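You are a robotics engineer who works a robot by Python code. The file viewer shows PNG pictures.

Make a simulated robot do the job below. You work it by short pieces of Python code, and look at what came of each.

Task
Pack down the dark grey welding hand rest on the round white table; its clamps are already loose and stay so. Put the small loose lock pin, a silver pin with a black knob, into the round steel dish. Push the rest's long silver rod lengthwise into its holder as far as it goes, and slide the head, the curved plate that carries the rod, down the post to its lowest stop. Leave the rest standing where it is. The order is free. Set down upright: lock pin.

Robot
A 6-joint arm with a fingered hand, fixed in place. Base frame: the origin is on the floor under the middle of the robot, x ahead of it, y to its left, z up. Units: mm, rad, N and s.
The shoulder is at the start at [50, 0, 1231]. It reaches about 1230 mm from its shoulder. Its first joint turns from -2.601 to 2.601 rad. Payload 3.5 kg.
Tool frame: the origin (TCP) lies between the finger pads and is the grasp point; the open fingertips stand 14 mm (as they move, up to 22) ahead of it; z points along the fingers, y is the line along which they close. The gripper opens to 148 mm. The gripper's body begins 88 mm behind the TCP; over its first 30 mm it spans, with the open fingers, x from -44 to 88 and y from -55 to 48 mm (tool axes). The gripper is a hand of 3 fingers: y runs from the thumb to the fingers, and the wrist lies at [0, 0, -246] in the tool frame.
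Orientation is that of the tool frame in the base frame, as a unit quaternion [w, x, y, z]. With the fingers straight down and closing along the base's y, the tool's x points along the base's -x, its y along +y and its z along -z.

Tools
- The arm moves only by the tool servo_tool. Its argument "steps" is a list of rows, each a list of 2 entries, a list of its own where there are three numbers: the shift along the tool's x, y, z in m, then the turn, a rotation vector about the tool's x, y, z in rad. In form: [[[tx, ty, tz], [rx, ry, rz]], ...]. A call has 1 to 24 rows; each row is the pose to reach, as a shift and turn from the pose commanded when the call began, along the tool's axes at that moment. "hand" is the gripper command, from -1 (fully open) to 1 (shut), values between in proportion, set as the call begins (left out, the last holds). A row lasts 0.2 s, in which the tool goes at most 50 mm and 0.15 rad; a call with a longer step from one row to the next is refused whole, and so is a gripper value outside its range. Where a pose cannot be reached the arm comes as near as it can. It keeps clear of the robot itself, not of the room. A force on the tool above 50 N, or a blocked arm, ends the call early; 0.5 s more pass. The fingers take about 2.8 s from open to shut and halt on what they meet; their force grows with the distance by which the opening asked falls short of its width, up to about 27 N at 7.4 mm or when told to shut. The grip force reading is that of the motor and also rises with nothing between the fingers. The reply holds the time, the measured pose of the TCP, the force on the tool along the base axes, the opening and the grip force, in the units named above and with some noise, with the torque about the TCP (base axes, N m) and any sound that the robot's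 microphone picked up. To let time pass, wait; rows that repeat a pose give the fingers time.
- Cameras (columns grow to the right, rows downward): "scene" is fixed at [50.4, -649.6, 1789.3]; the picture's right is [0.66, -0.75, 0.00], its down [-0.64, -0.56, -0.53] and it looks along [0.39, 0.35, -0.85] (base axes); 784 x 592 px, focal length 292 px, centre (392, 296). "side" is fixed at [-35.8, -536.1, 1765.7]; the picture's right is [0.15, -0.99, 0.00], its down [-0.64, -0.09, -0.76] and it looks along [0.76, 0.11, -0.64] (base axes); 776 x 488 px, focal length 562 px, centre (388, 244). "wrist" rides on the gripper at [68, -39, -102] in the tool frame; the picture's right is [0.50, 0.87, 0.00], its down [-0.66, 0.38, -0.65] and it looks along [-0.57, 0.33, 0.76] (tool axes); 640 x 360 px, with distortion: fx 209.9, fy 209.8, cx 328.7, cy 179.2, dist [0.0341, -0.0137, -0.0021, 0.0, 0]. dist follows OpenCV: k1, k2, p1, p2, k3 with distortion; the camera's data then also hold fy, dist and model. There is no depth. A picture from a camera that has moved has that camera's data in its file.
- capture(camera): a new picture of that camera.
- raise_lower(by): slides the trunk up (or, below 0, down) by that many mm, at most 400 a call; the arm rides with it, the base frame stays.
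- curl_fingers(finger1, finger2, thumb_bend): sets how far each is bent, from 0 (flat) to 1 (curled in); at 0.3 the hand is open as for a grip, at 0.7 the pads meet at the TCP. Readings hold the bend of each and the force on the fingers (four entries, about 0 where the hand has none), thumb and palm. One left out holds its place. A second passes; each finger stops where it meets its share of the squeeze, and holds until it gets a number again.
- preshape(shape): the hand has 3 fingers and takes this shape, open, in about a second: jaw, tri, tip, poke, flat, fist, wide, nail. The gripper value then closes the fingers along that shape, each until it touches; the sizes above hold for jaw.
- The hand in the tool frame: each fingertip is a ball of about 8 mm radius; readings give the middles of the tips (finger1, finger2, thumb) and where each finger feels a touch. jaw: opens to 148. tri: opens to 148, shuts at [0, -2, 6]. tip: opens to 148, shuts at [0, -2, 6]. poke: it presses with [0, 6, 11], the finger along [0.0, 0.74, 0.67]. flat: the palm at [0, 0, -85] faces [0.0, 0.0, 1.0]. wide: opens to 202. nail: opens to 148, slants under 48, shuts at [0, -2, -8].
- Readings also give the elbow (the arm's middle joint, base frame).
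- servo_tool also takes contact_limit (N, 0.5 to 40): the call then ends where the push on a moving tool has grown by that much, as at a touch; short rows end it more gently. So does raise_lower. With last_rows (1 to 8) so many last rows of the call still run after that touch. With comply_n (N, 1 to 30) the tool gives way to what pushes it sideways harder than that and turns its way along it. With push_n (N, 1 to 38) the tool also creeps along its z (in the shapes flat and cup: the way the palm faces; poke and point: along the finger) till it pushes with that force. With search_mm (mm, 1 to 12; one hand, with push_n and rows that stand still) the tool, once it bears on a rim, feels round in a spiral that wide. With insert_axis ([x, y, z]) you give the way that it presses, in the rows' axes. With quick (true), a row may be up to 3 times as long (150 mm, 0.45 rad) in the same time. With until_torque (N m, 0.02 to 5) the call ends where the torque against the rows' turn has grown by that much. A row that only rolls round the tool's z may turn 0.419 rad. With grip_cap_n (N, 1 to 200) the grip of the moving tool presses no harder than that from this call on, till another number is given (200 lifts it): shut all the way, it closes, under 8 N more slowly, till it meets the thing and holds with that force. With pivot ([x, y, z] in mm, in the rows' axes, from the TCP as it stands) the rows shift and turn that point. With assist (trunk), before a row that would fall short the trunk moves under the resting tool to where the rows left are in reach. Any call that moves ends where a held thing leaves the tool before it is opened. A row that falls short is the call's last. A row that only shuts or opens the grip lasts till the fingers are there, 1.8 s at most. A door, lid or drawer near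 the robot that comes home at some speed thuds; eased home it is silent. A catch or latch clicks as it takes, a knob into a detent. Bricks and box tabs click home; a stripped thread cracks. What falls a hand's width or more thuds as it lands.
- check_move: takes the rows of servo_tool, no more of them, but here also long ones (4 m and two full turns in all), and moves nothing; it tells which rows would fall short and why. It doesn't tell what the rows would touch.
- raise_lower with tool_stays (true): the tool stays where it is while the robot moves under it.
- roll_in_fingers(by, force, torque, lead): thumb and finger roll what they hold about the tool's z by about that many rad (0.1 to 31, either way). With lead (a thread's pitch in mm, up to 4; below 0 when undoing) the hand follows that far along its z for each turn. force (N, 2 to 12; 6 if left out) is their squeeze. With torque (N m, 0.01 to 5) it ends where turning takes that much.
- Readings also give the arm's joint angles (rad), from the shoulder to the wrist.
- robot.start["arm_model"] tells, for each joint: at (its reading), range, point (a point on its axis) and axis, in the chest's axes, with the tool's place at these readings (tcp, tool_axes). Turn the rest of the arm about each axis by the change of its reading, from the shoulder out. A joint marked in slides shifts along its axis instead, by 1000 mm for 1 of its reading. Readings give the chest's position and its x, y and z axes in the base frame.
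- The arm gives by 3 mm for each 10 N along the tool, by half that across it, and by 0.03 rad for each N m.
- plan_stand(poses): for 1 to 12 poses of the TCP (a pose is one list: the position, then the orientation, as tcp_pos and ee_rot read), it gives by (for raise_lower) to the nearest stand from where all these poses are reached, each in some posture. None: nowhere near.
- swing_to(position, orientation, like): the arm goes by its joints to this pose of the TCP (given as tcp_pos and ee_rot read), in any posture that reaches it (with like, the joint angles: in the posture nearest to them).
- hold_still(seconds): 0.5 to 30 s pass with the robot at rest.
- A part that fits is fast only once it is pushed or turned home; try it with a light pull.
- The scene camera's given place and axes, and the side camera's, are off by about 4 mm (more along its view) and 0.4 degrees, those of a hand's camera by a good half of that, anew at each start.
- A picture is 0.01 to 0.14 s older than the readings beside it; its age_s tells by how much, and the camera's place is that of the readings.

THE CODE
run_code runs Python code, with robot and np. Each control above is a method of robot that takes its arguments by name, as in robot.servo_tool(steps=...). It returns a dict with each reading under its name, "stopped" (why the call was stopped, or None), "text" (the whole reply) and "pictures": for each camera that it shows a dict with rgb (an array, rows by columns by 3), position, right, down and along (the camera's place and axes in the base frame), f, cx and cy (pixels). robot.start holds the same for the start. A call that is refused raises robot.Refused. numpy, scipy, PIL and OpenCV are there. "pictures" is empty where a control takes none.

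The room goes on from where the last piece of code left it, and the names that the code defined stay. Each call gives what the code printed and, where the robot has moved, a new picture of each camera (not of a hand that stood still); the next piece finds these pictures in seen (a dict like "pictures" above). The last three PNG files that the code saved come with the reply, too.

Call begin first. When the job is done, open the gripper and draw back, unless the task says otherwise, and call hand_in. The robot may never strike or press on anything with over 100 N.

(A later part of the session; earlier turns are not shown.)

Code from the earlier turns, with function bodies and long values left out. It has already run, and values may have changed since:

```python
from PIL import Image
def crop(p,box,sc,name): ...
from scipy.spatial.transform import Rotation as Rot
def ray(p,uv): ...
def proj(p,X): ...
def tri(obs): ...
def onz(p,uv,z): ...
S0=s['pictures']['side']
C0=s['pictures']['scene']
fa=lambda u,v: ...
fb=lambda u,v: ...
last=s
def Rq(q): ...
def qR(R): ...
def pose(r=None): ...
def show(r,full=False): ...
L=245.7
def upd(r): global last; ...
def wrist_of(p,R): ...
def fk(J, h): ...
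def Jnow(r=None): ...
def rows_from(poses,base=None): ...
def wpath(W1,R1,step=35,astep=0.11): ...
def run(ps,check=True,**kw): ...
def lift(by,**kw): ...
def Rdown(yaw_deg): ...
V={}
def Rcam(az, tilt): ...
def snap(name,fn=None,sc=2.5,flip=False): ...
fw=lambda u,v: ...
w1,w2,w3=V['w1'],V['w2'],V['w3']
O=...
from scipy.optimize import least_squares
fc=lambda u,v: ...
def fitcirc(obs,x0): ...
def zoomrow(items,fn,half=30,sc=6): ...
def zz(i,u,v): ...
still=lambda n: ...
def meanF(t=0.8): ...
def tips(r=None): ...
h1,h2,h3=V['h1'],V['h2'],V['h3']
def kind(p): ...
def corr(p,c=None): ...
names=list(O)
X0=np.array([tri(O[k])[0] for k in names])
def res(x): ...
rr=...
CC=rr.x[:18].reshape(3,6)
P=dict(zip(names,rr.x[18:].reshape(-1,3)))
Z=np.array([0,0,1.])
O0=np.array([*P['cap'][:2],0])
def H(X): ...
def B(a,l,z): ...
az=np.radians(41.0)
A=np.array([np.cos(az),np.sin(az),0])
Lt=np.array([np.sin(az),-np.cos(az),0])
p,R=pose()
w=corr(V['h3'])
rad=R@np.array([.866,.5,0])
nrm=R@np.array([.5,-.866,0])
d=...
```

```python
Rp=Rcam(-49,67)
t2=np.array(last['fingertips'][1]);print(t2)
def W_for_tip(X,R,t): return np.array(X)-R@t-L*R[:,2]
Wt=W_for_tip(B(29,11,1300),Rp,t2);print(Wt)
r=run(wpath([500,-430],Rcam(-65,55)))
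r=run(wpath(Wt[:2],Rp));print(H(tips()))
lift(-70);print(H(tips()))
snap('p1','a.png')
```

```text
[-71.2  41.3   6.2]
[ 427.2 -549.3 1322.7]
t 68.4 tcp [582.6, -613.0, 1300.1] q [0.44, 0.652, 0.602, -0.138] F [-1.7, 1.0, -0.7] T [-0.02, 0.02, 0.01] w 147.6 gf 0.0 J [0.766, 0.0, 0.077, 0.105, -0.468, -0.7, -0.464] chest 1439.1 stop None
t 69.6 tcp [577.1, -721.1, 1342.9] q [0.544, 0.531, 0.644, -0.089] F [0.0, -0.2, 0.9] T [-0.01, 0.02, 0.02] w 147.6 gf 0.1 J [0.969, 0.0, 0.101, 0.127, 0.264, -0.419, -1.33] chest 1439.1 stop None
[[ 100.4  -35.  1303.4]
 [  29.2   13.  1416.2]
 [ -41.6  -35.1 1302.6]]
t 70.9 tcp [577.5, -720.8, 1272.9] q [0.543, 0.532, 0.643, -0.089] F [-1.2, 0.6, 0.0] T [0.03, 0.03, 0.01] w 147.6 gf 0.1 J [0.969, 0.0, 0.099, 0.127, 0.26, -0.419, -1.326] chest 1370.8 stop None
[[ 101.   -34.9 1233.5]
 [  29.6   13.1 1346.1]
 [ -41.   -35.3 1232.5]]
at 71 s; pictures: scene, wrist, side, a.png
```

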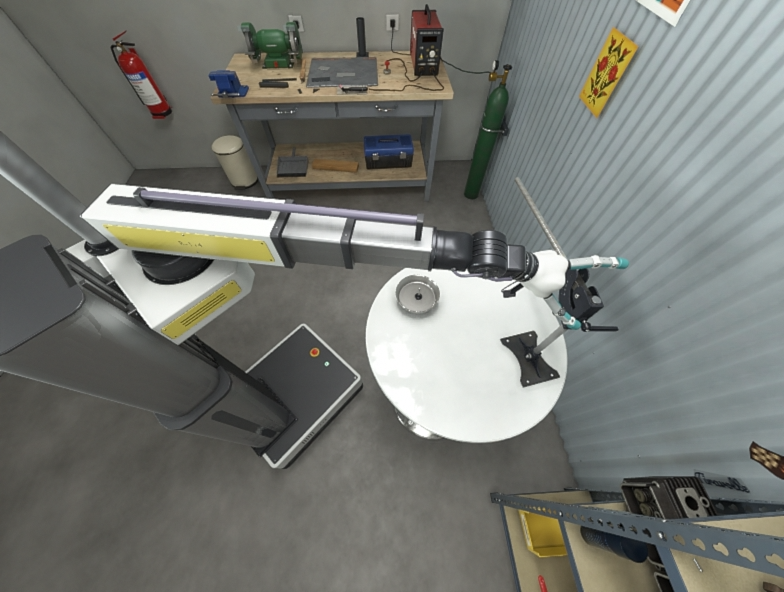

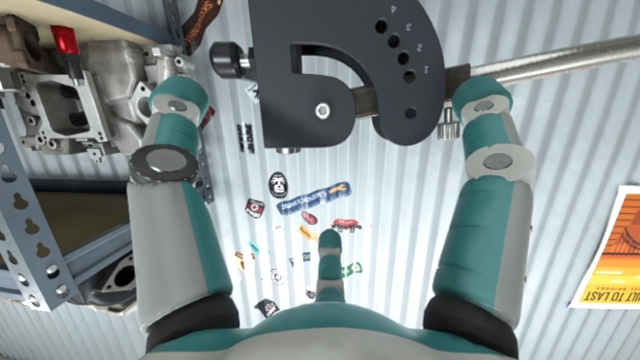

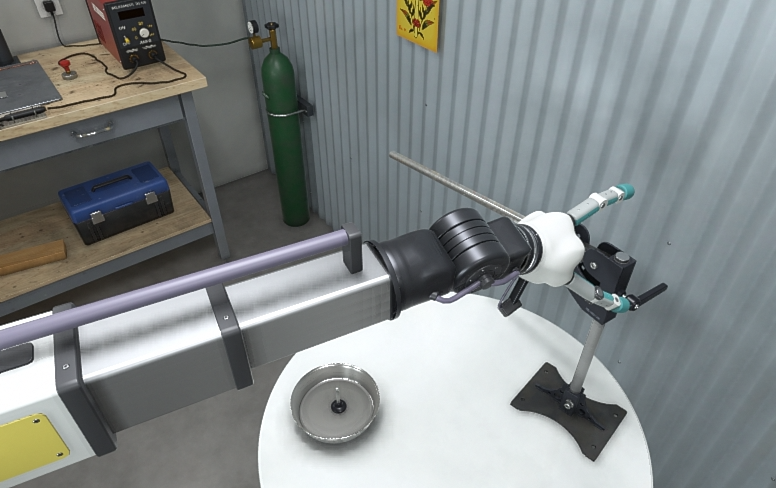

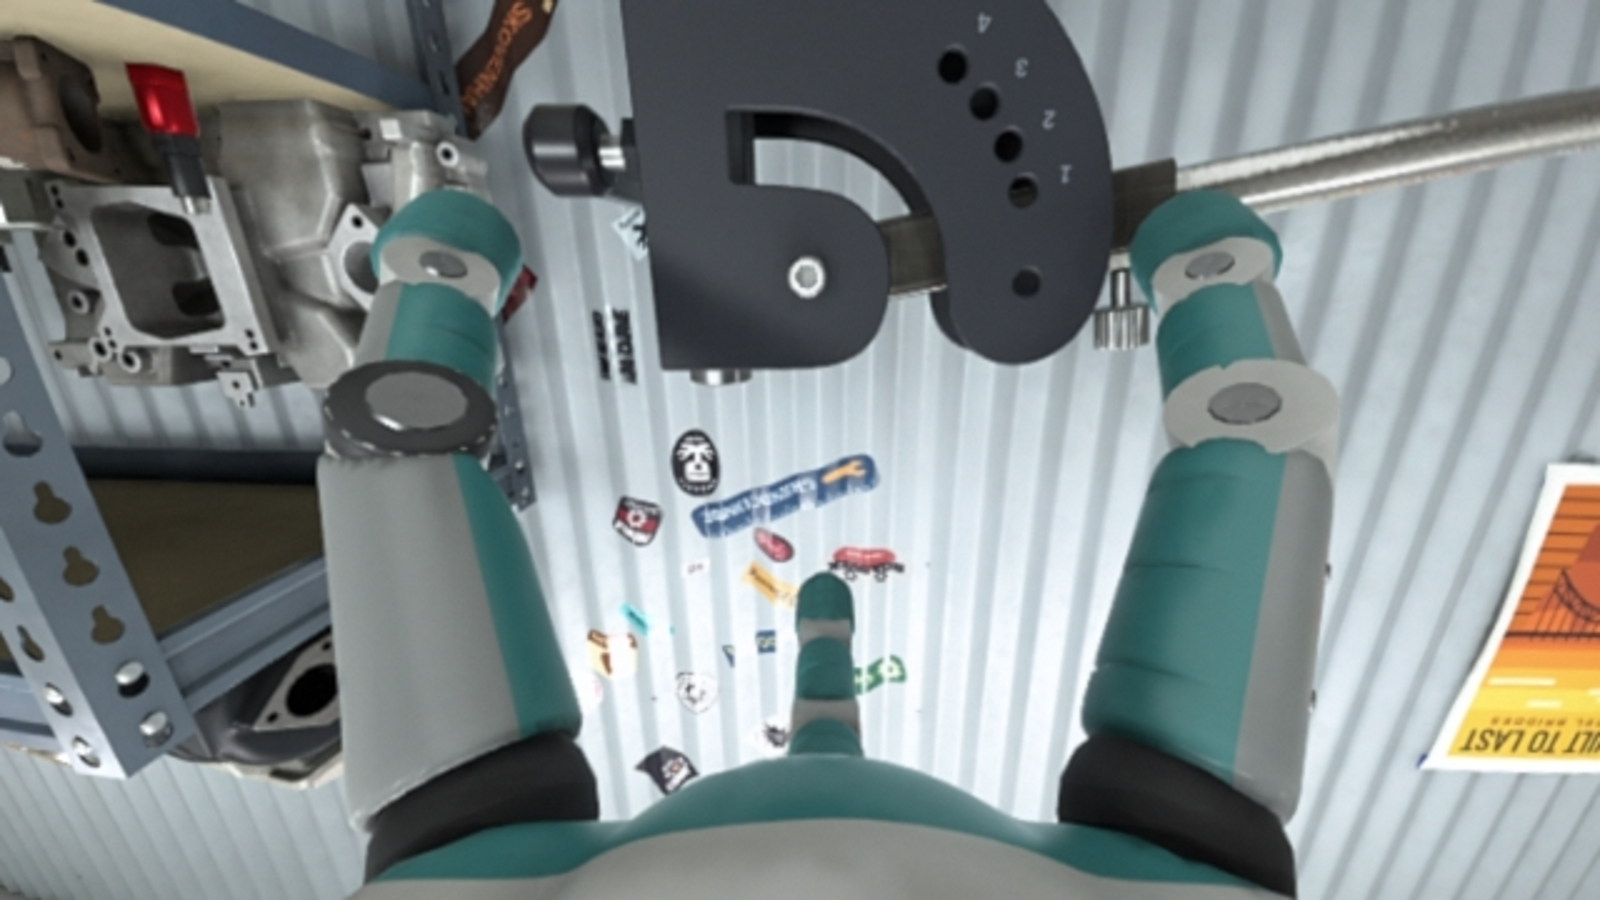

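```python
lift(-58,contact_limit=3);print(H(tips()))
snap('p2','a.png')
if not last['stopped']:
    lift(-22,contact_limit=2.5);print(H(tips()));print(last['finger forces'],last.get('touch'),last['fingertips'])
snap('p3','b.png')
```

```text
t 75.0 tcp [576.5, -721.5, 1216.0] q [0.543, 0.532, 0.643, -0.089] F [0.7, -0.8, -0.3] T [-0.01, 0.03, -0.01] w 147.6 gf 0.1 J [0.969, 0.0, 0.101, 0.127, 0.26, -0.419, -1.326] chest 1312.2 stop None
[[  99.8  -35.  1176.6]
 [  28.3   13.  1289.2]
 [ -42.2  -35.4 1175.6]]
t 77.0 tcp [576.4, -720.4, 1194.7] q [0.543, 0.533, 0.643, -0.089] F [-0.4, 0.6, 0.3] T [-0.01, 0.02, 0.02] w 147.7 gf 0.0 J [0.969, 0.0, 0.101, 0.127, 0.258, -0.421, -1.325] chest 1290.5 stop None
[[ 100.4  -35.8 1155.4]
 [  28.9   12.1 1267.9]
 [ -41.5  -36.4 1154.2]]
[0.0, 0.2, 0.0, 0.0, 0.0, 0.0] None [[70.5, 41.3, 6.6], [-71.2, 41.3, 6.2], [-0.1, -81.9, 6.4]]
at 77 s; pictures: scene, wrist, side, a.png, b.png
```

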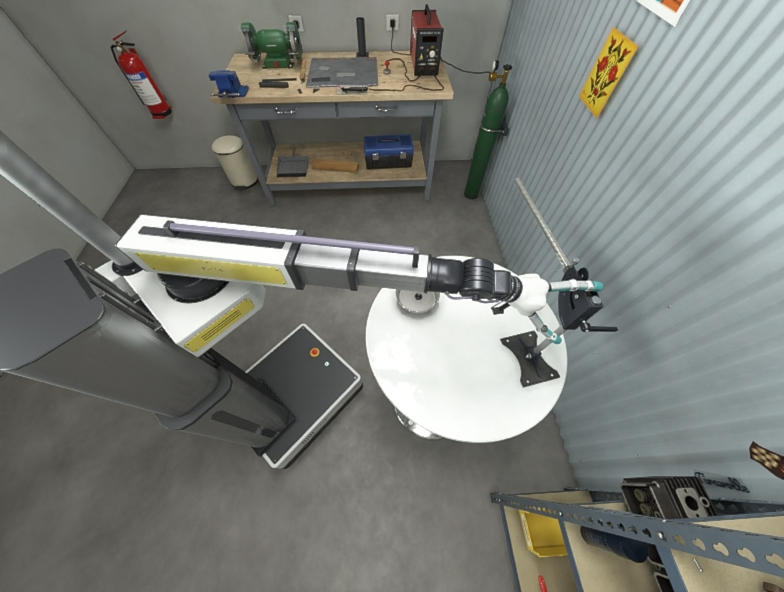

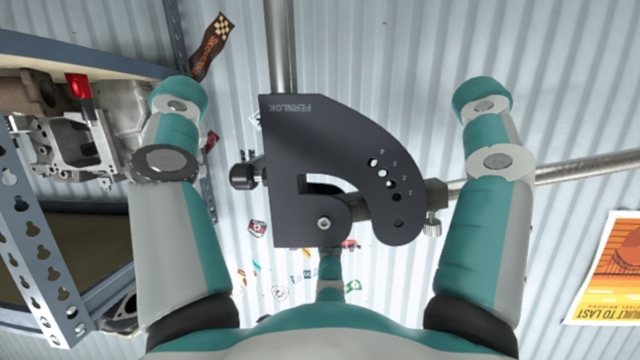

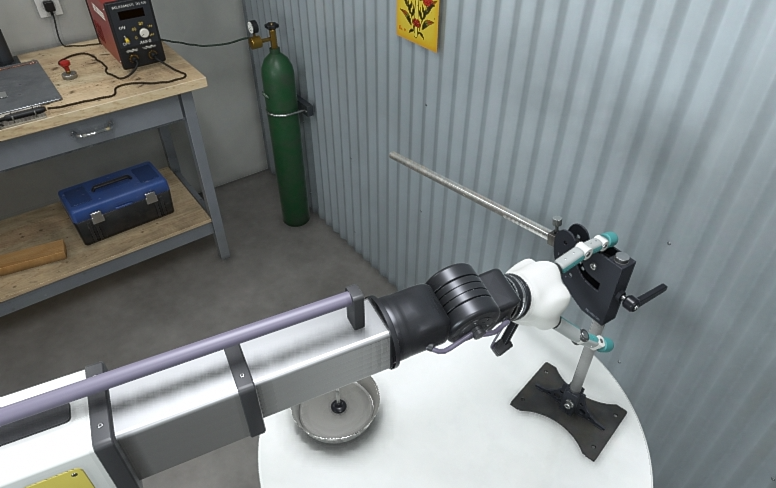

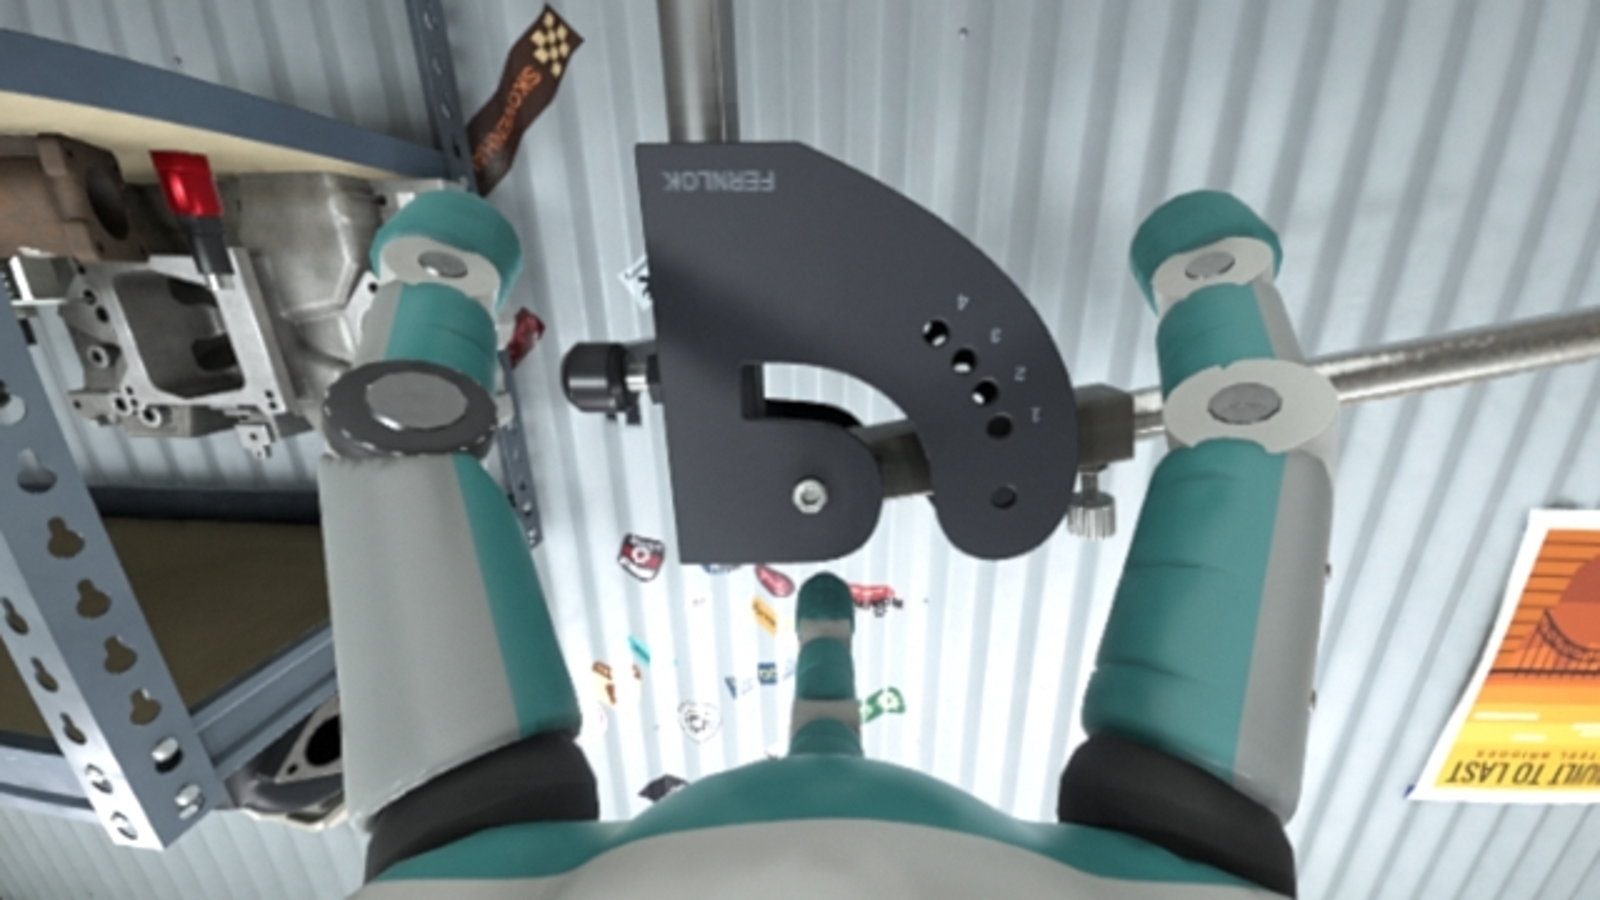

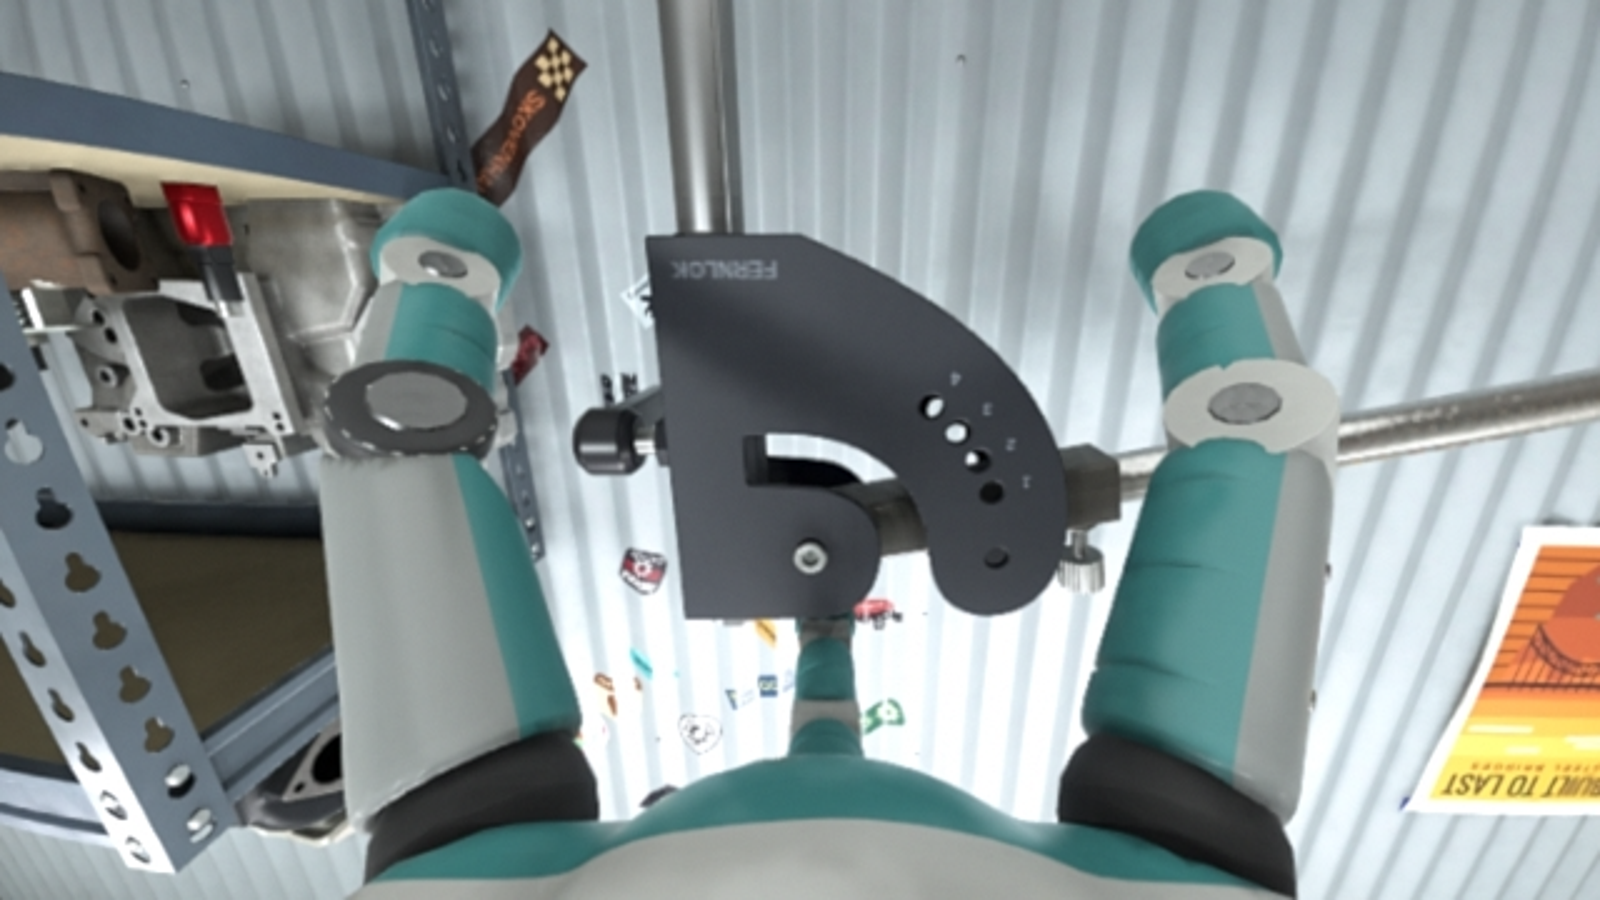

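```python
def st():
    r=upd(robot.hold_still(seconds=0.6))
    print('  tip2',H(tips())[1],'meanF(a,l,z)',np.array([np.array(r['mean force'])@v for v in (A,Lt,Z)]),'ff',r['finger forces'],'t2',r['fingertips'][1],'touch',r.get('touch'))
lift(-14,contact_limit=12);st()
snap('p4','a.png')
crop(robot.capture(camera='side')['pictures']['side'],(480,180,690,480),3.5,'b.png')
```

```text
t 78.4 tcp [575.4, -721.5, 1180.0] q [0.542, 0.533, 0.643, -0.089] F [-1.1, 0.0, 0.0] T [0.01, -0.02, 0.02] w 148.2 gf 0.1 J [0.969, 0.0, 0.101, 0.127, 0.258, -0.421, -1.325] chest 1277.6 stop None
  tip2 [  27.5   12.5 1252.9] meanF(a,l,z) [-0.1  0.  -0.1] ff [0.0, 0.2, 0.0, 0.1, 0.1, 0.1] t2 [-71.2, 41.3, 6.2] touch None
at 79 s; pictures: scene, wrist, side, a.png, b.png
```

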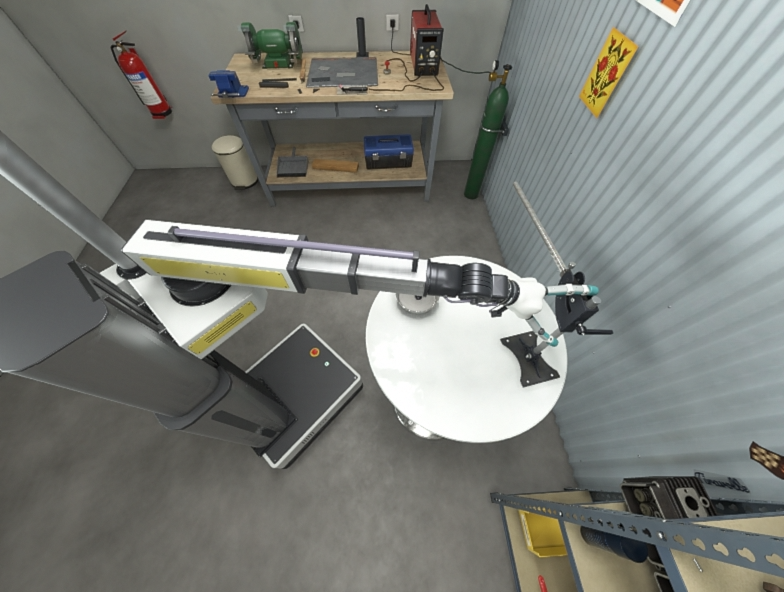

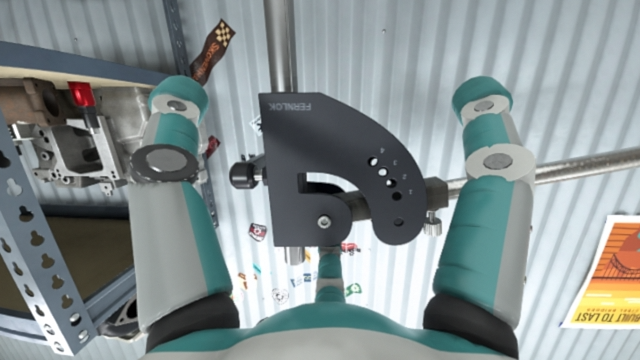

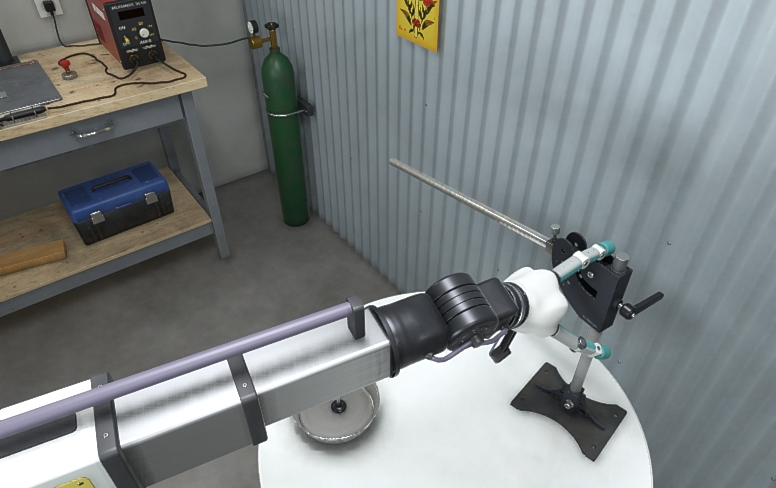

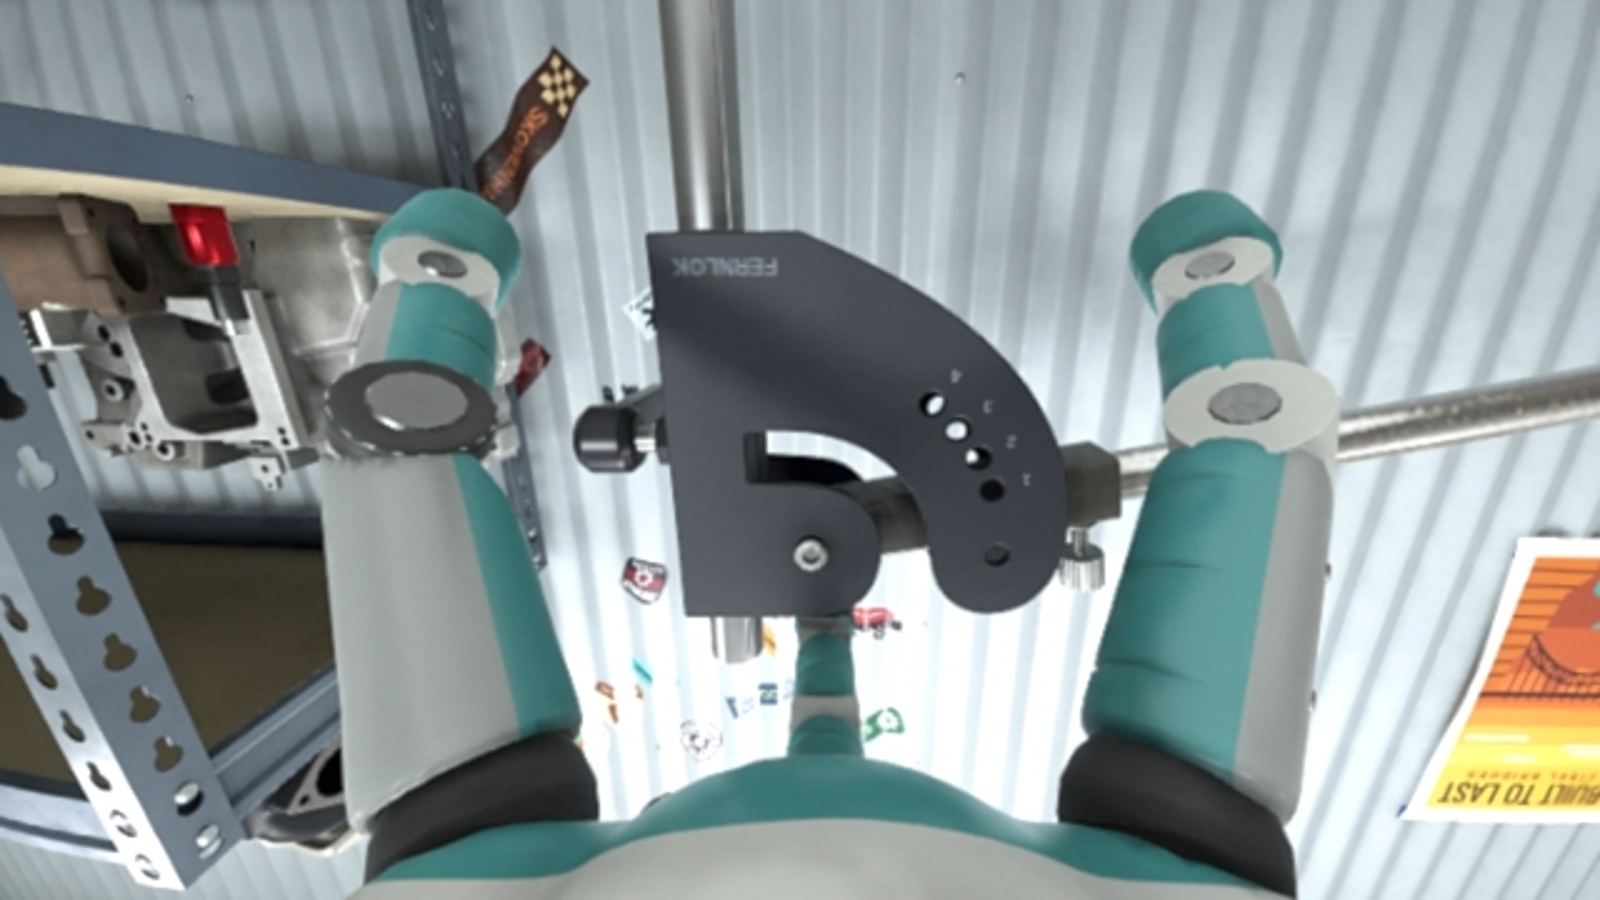

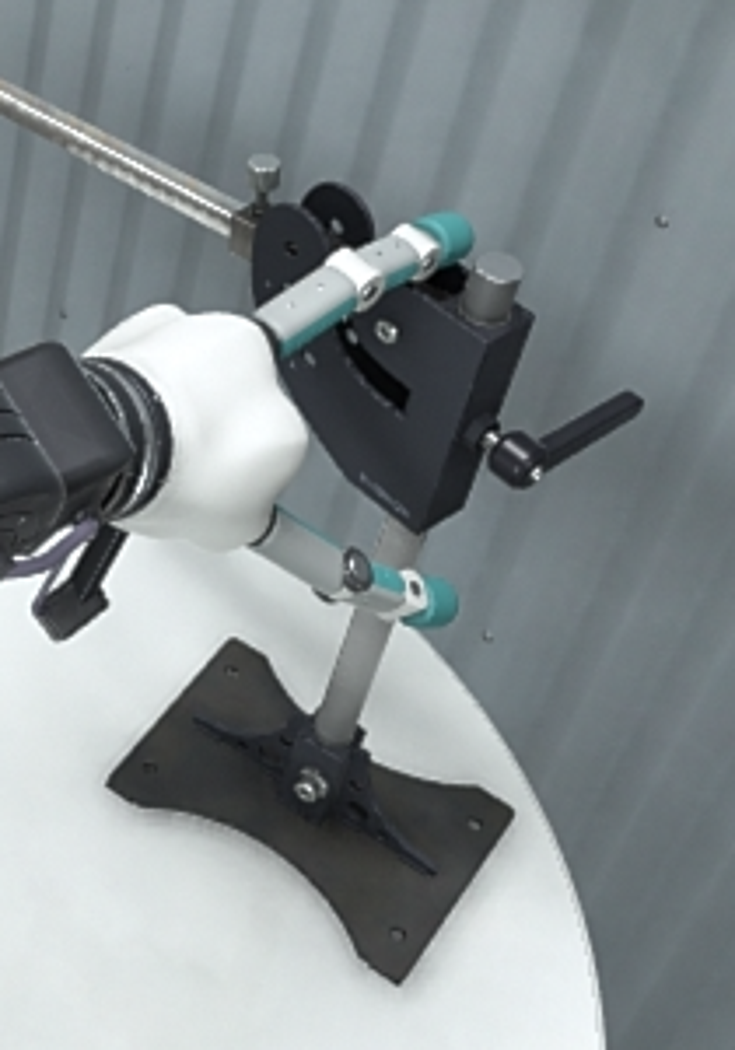

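```python
for i in range(2):
    r=lift(-45,contact_limit=10);st()
    if r['stopped']: break
snap('p5','a.png')
crop(robot.capture(camera='side')['pictures']['side'],(440,200,690,480),3.5,'b.png')
```

```text
t 82.4 tcp [577.0, -720.9, 1135.7] q [0.544, 0.532, 0.643, -0.089] F [0.5, -0.6, 0.9] T [-0.01, -0.03, -0.01] w 148.2 gf 0.0 J [0.969, 0.0, 0.101, 0.127, 0.26, -0.417, -1.326] chest 1231.3 stop None
  tip2 [  29.1   12.9 1209. ] meanF(a,l,z) [0.2 0.3 0.5] ff [0.0, 0.0, 0.0, 0.1, 0.1, 0.1] t2 [-71.2, 41.3, 6.2] touch None
t 86.5 tcp [576.5, -720.3, 1090.2] q [0.543, 0.532, 0.643, -0.09] F [0.6, 0.5, -0.5] T [-0.01, -0.01, 0.0] w 148.2 gf 0.0 J [0.969, 0.0, 0.101, 0.126, 0.26, -0.419, -1.326] chest 1188.1 stop None
  tip2 [  28.6   11.5 1163. ] meanF(a,l,z) [ 0.2 -0.   0.3] ff [0.1, 0.2, 0.0, 0.1, 0.0, 0.1] t2 [-70.9, 40.6, 5.9] touch None
at 87 s; pictures: scene, wrist, side, a.png, b.png
```

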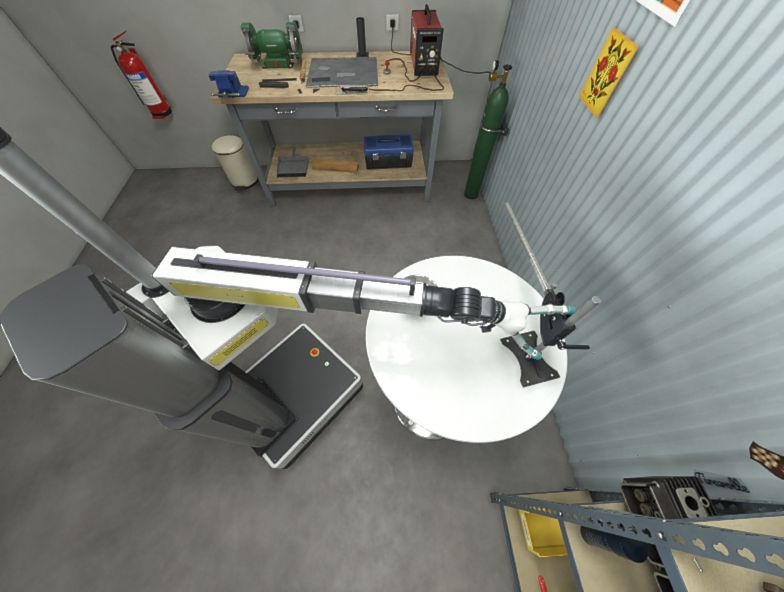

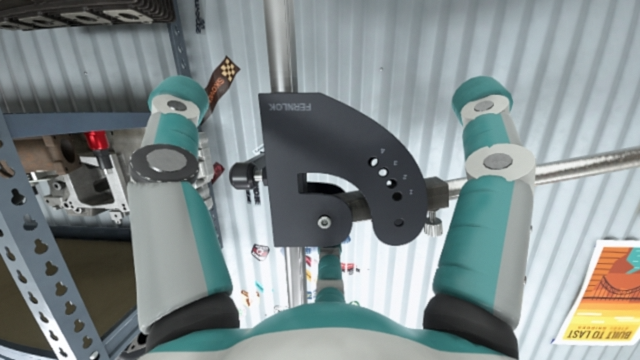

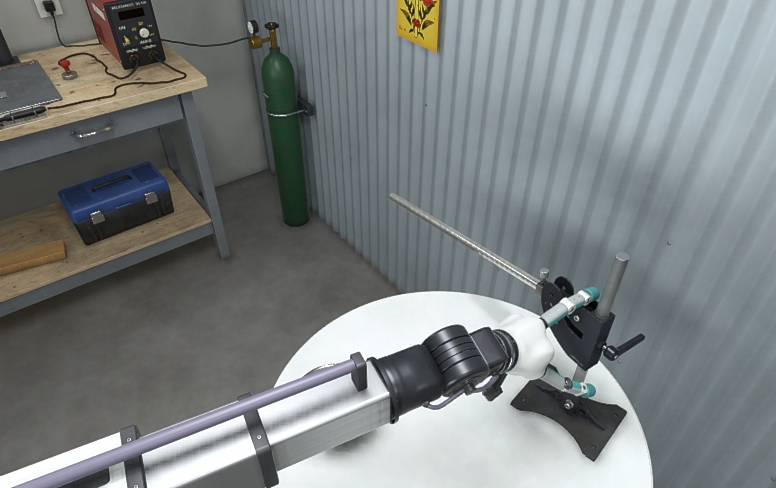

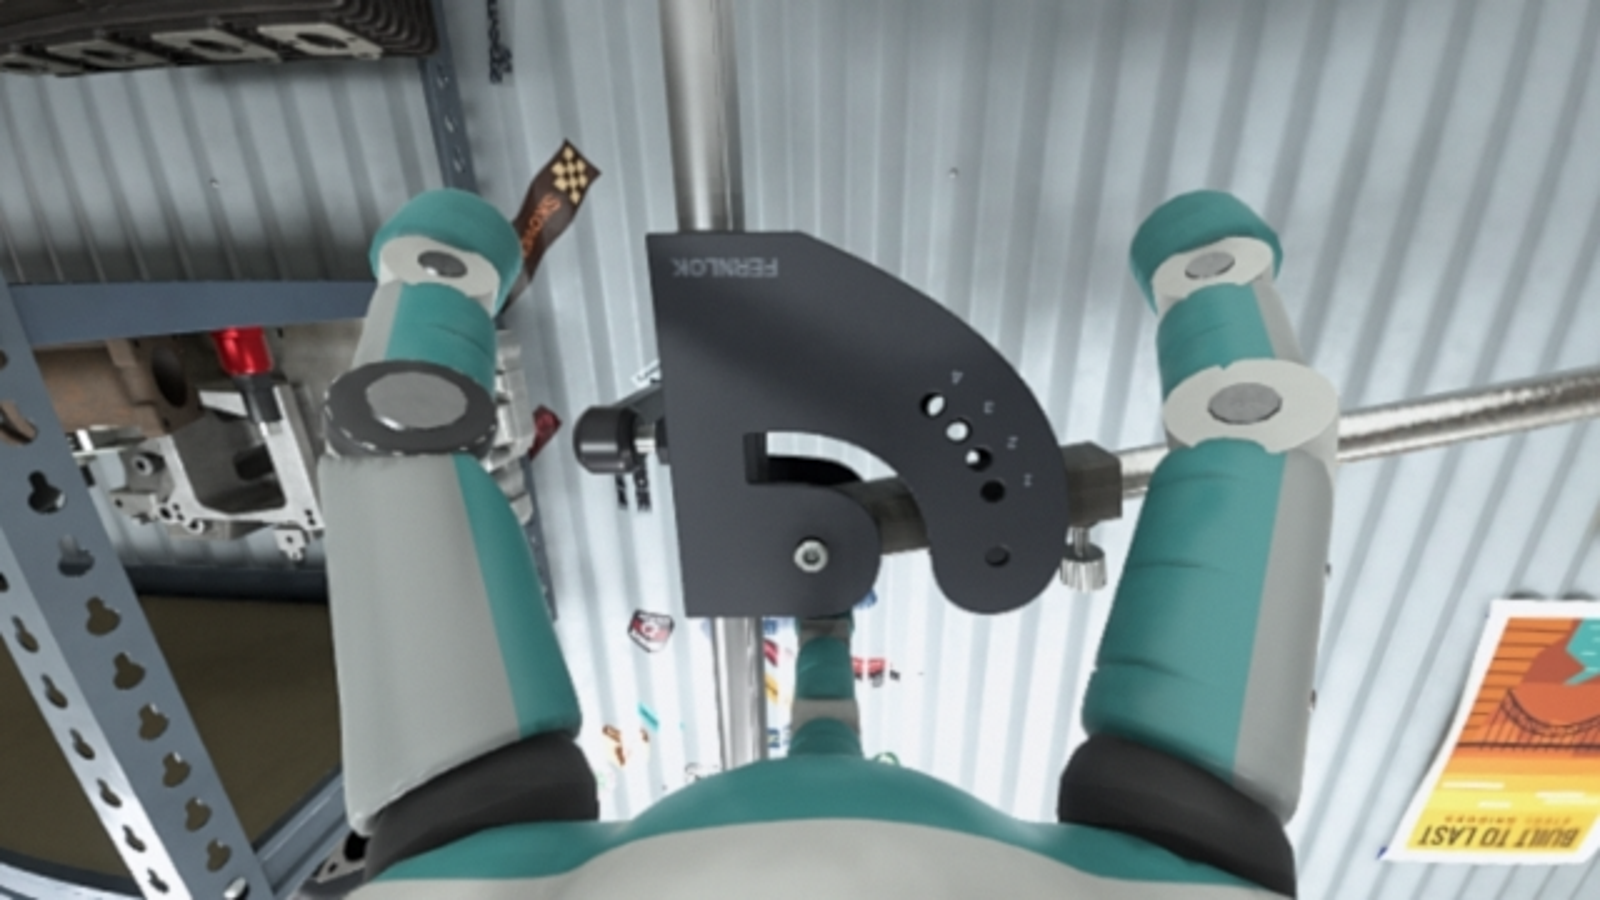

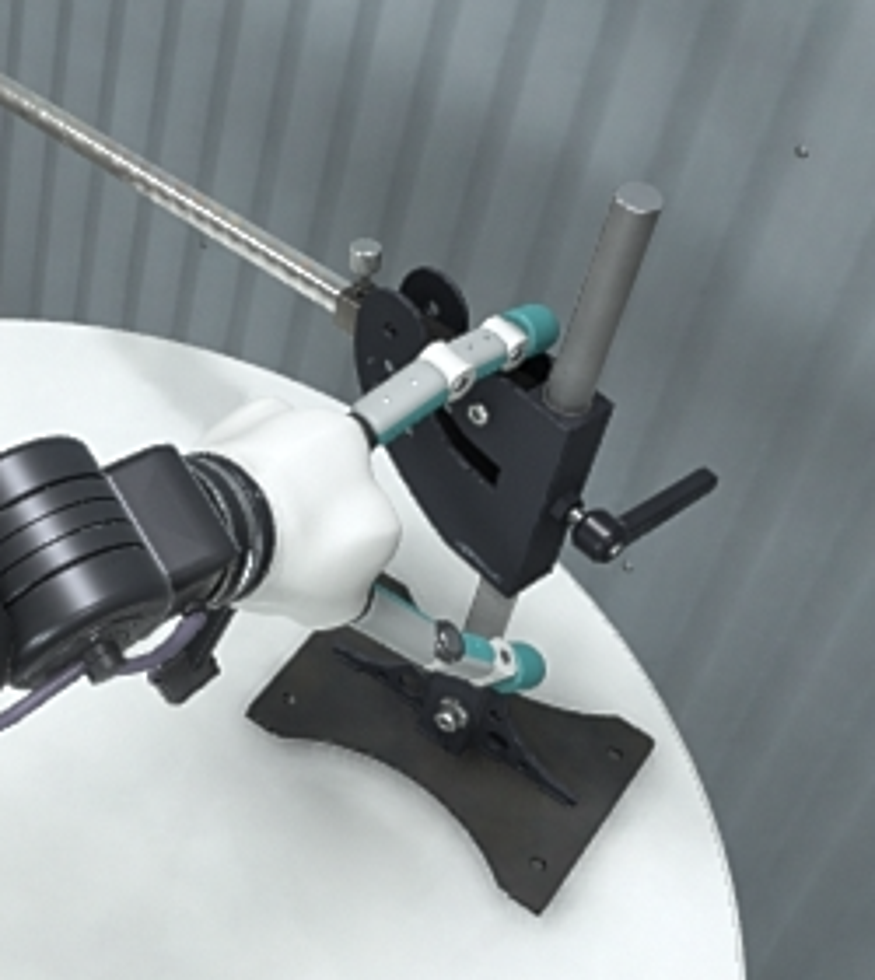

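```python
for d in [30,20,12,10,8,6]:
    r=lift(-d,contact_limit=6);st()
    if r['stopped'] or last['mean force'][2]>3: break
snap('p6','a.png')
crop(robot.capture(camera='side')['pictures']['side'],(440,220,690,480),3.5,'b.png')
```

```text
t 89.7 tcp [577.1, -721.0, 1060.2] q [0.543, 0.532, 0.643, -0.09] F [-0.4, 0.7, 0.2] T [-0.01, 0.02, 0.01] w 148.2 gf 0.0 J [0.969, 0.0, 0.101, 0.126, 0.26, -0.419, -1.326] chest 1156.5 stop None
  tip2 [  28.8   12.4 1133.2] meanF(a,l,z) [-0.   0.1 -0.1] ff [0.0, 0.2, 0.1, 0.0, 0.1, 0.0] t2 [-70.9, 40.6, 5.9] touch None
t 92.2 tcp [576.6, -721.1, 1040.1] q [0.544, 0.532, 0.643, -0.089] F [1.0, -0.7, 0.9] T [0.01, 0.03, 0.02] w 148.1 gf 0.1 J [0.969, 0.0, 0.101, 0.126, 0.262, -0.417, -1.328] chest 1137.0 stop None
  tip2 [  28.2   12.2 1113.1] meanF(a,l,z) [-0.2 -0.1  0.2] ff [0.0, 0.1, 0.1, 0.0, 0.0, 0.0] t2 [-70.9, 40.6, 5.9] touch None
t 94.8 tcp [577.0, -718.3, 1033.2] q [0.552, 0.53, 0.637, -0.092] F [-1.8, 1.7, 6.9] T [-0.31, -0.25, 0.01] w 148.1 gf 0.0 J [0.967, 0.0, 0.099, 0.124, 0.269, -0.398, -1.333] chest 1124.0 stop the force on the tool changed by as much as was asked; the commanded pose is now the measured one
  tip2 [  29.1    6.8 1107.5] meanF(a,l,z) [-0.4 -2.9  6.7] ff [0.0, 8.3, 0.1, 0.0, 0.0, 0.0] t2 [-71.1, 40.9, 5.5] touch [None, [-68.5, 39.9, 7.2], None]
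at 95 s; pictures: scene, wrist, side, a.png, b.png
```

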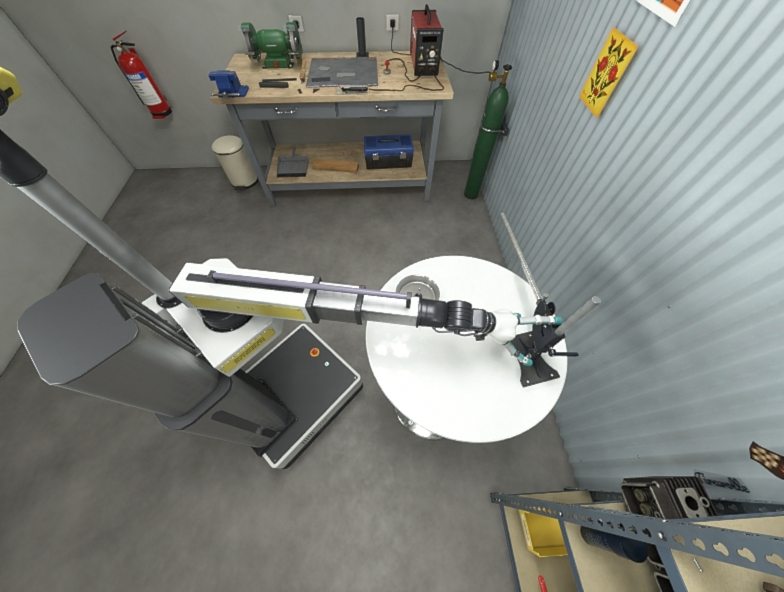

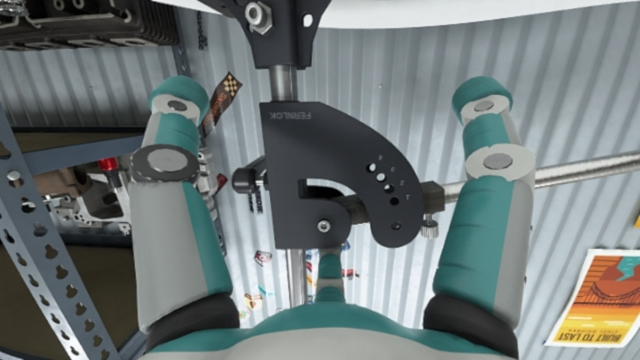

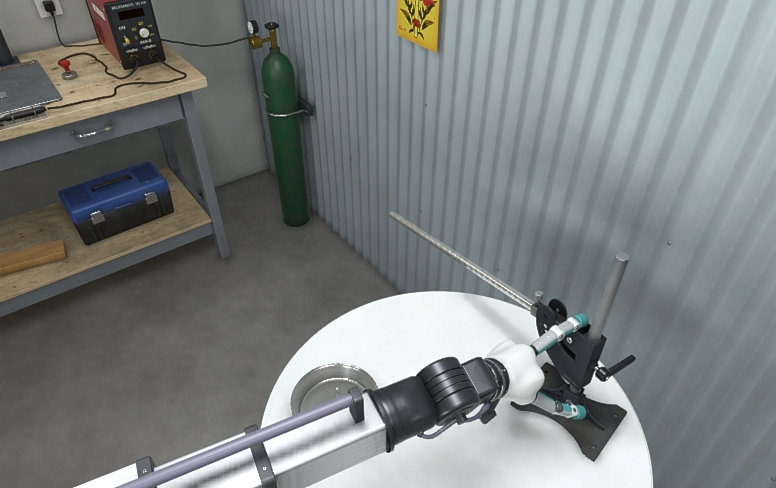

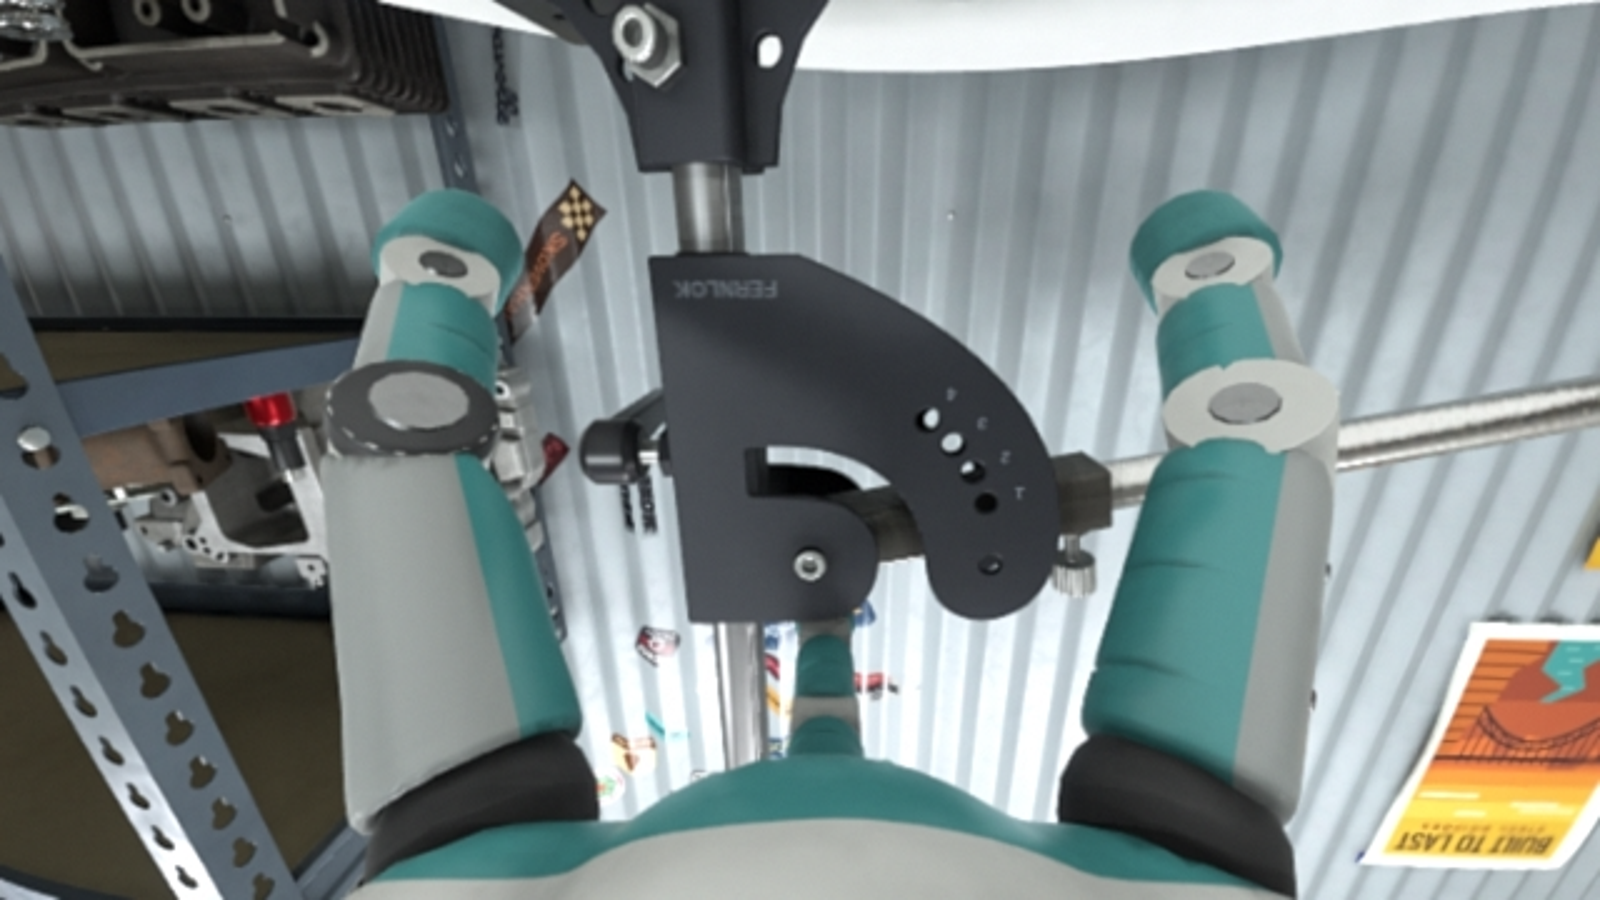

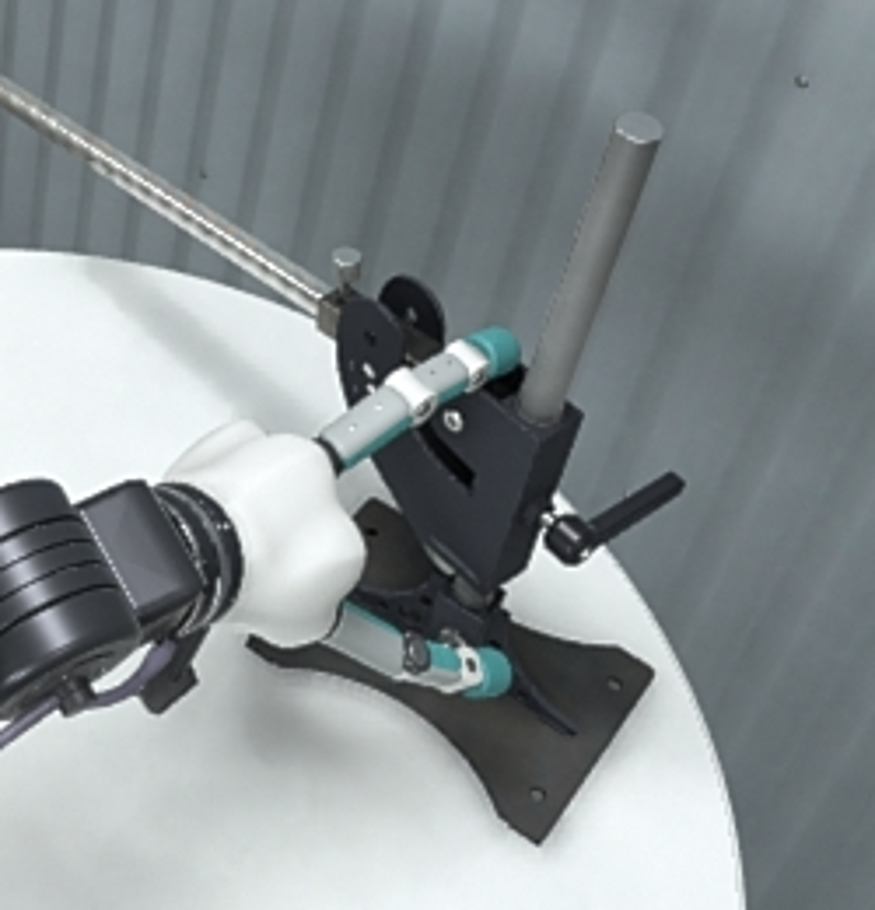

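```python
def headz(w,uv,l=-13):
    o,d=ray(corr(w),uv);t=(l-(o-O0)@Lt)/(d@Lt);return H(o+t*d)
print('pivot p3',headz(V['p3'],fw(810,557)),'p6',headz(V['p6'],fw(810,565)),'bottom',headz(V['p6'],fw(725,257)),'socket',headz(V['p6'],fw(700,163)))
lift(9);st()
Wt=W_for_tip(B(28.5,17,1300),Rp,t2)
run(wpath(Wt[:2],Rp));st()
snap('p7')
for i in range(5):
    r=lift(-4 if i else -7,contact_limit=14);st()
    if last['mean force'][2]>13 or r['stopped']: break
snap('p8','a.png')
Image.fromarray(V['p7']['rgb']).resize((1600,900),Image.BICUBIC).save('b.png')
```

```text
pivot p3 [  25.1  -13.  1236.9] p6 [  25.5  -13.  1081.5] bottom [  5.4 -13.  993.3] socket [  1.  -13.  972.7]
t 96.2 tcp [576.2, -719.0, 1041.2] q [0.553, 0.528, 0.638, -0.092] F [-1.0, 2.6, 2.6] T [-0.18, -0.19, -0.03] w 146.8 gf 0.0 J [0.969, 0.0, 0.099, 0.124, 0.271, -0.398, -1.335] chest 1132.8 stop None
  tip2 [  28.7    7.4 1111.5] meanF(a,l,z) [ 0.1 -1.8  1.4] ff [0.0, 1.4, 0.0, 0.1, 0.0, 0.1] t2 [-68.7, 39.2, 6.2] touch [None, [-65.2, 37.5, 12.1], None]
t 97.5 tcp [581.1, -726.7, 1036.3] q [0.543, 0.532, 0.644, -0.089] F [0.3, -0.2, 1.2] T [-0.03, -0.05, 0.01] w 147.8 gf 0.1 J [0.969, 0.0, 0.105, 0.129, 0.255, -0.421, -1.321] chest 1132.8 stop None
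  tip2 [  27.9   20.  1111. ] meanF(a,l,z) [-0.1  0.6  2.6] ff [0.0, 2.7, 0.1, 0.0, 0.0, 0.1] t2 [-72.9, 41.8, 5.1] touch [None, [-66.8, 38.9, 4.1], None]
t 99.4 tcp [579.6, -725.4, 1030.2] q [0.545, 0.532, 0.642, -0.09] F [0.6, -2.0, 9.0] T [-0.1, -0.08, 0.01] w 147.9 gf 0.0 J [0.969, 0.0, 0.105, 0.129, 0.258, -0.417, -1.323] chest 1125.9 stop None
  tip2 [  28.2   17.9 1111. ] meanF(a,l,z) [-0.   2.3 10.1] ff [0.0, 11.0, 0.1, 0.0, 0.1, 0.1] t2 [-76.8, 44.5, 3.7] touch [None, [-70.5, 41.2, 3.1], None]
t 101.0 tcp [579.7, -725.7, 1029.8] q [0.547, 0.531, 0.641, -0.092] F [3.0, -2.5, 17.3] T [-0.24, -0.16, 0.01] w 147.9 gf 0.0 J [0.969, 0.0, 0.105, 0.129, 0.258, -0.412, -1.325] chest 1123.5 stop None
  tip2 [  28.1   16.7 1109.9] meanF(a,l,z) [ 0.4  4.  18.2] ff [0.0, 19.5, 0.1, 0.0, 0.1, 0.1] t2 [-75.7, 44.0, 3.0] touch [None, [-71.6, 40.8, 2.5], None]
at 102 s; pictures: scene, wrist, side, a.png, b.png
```

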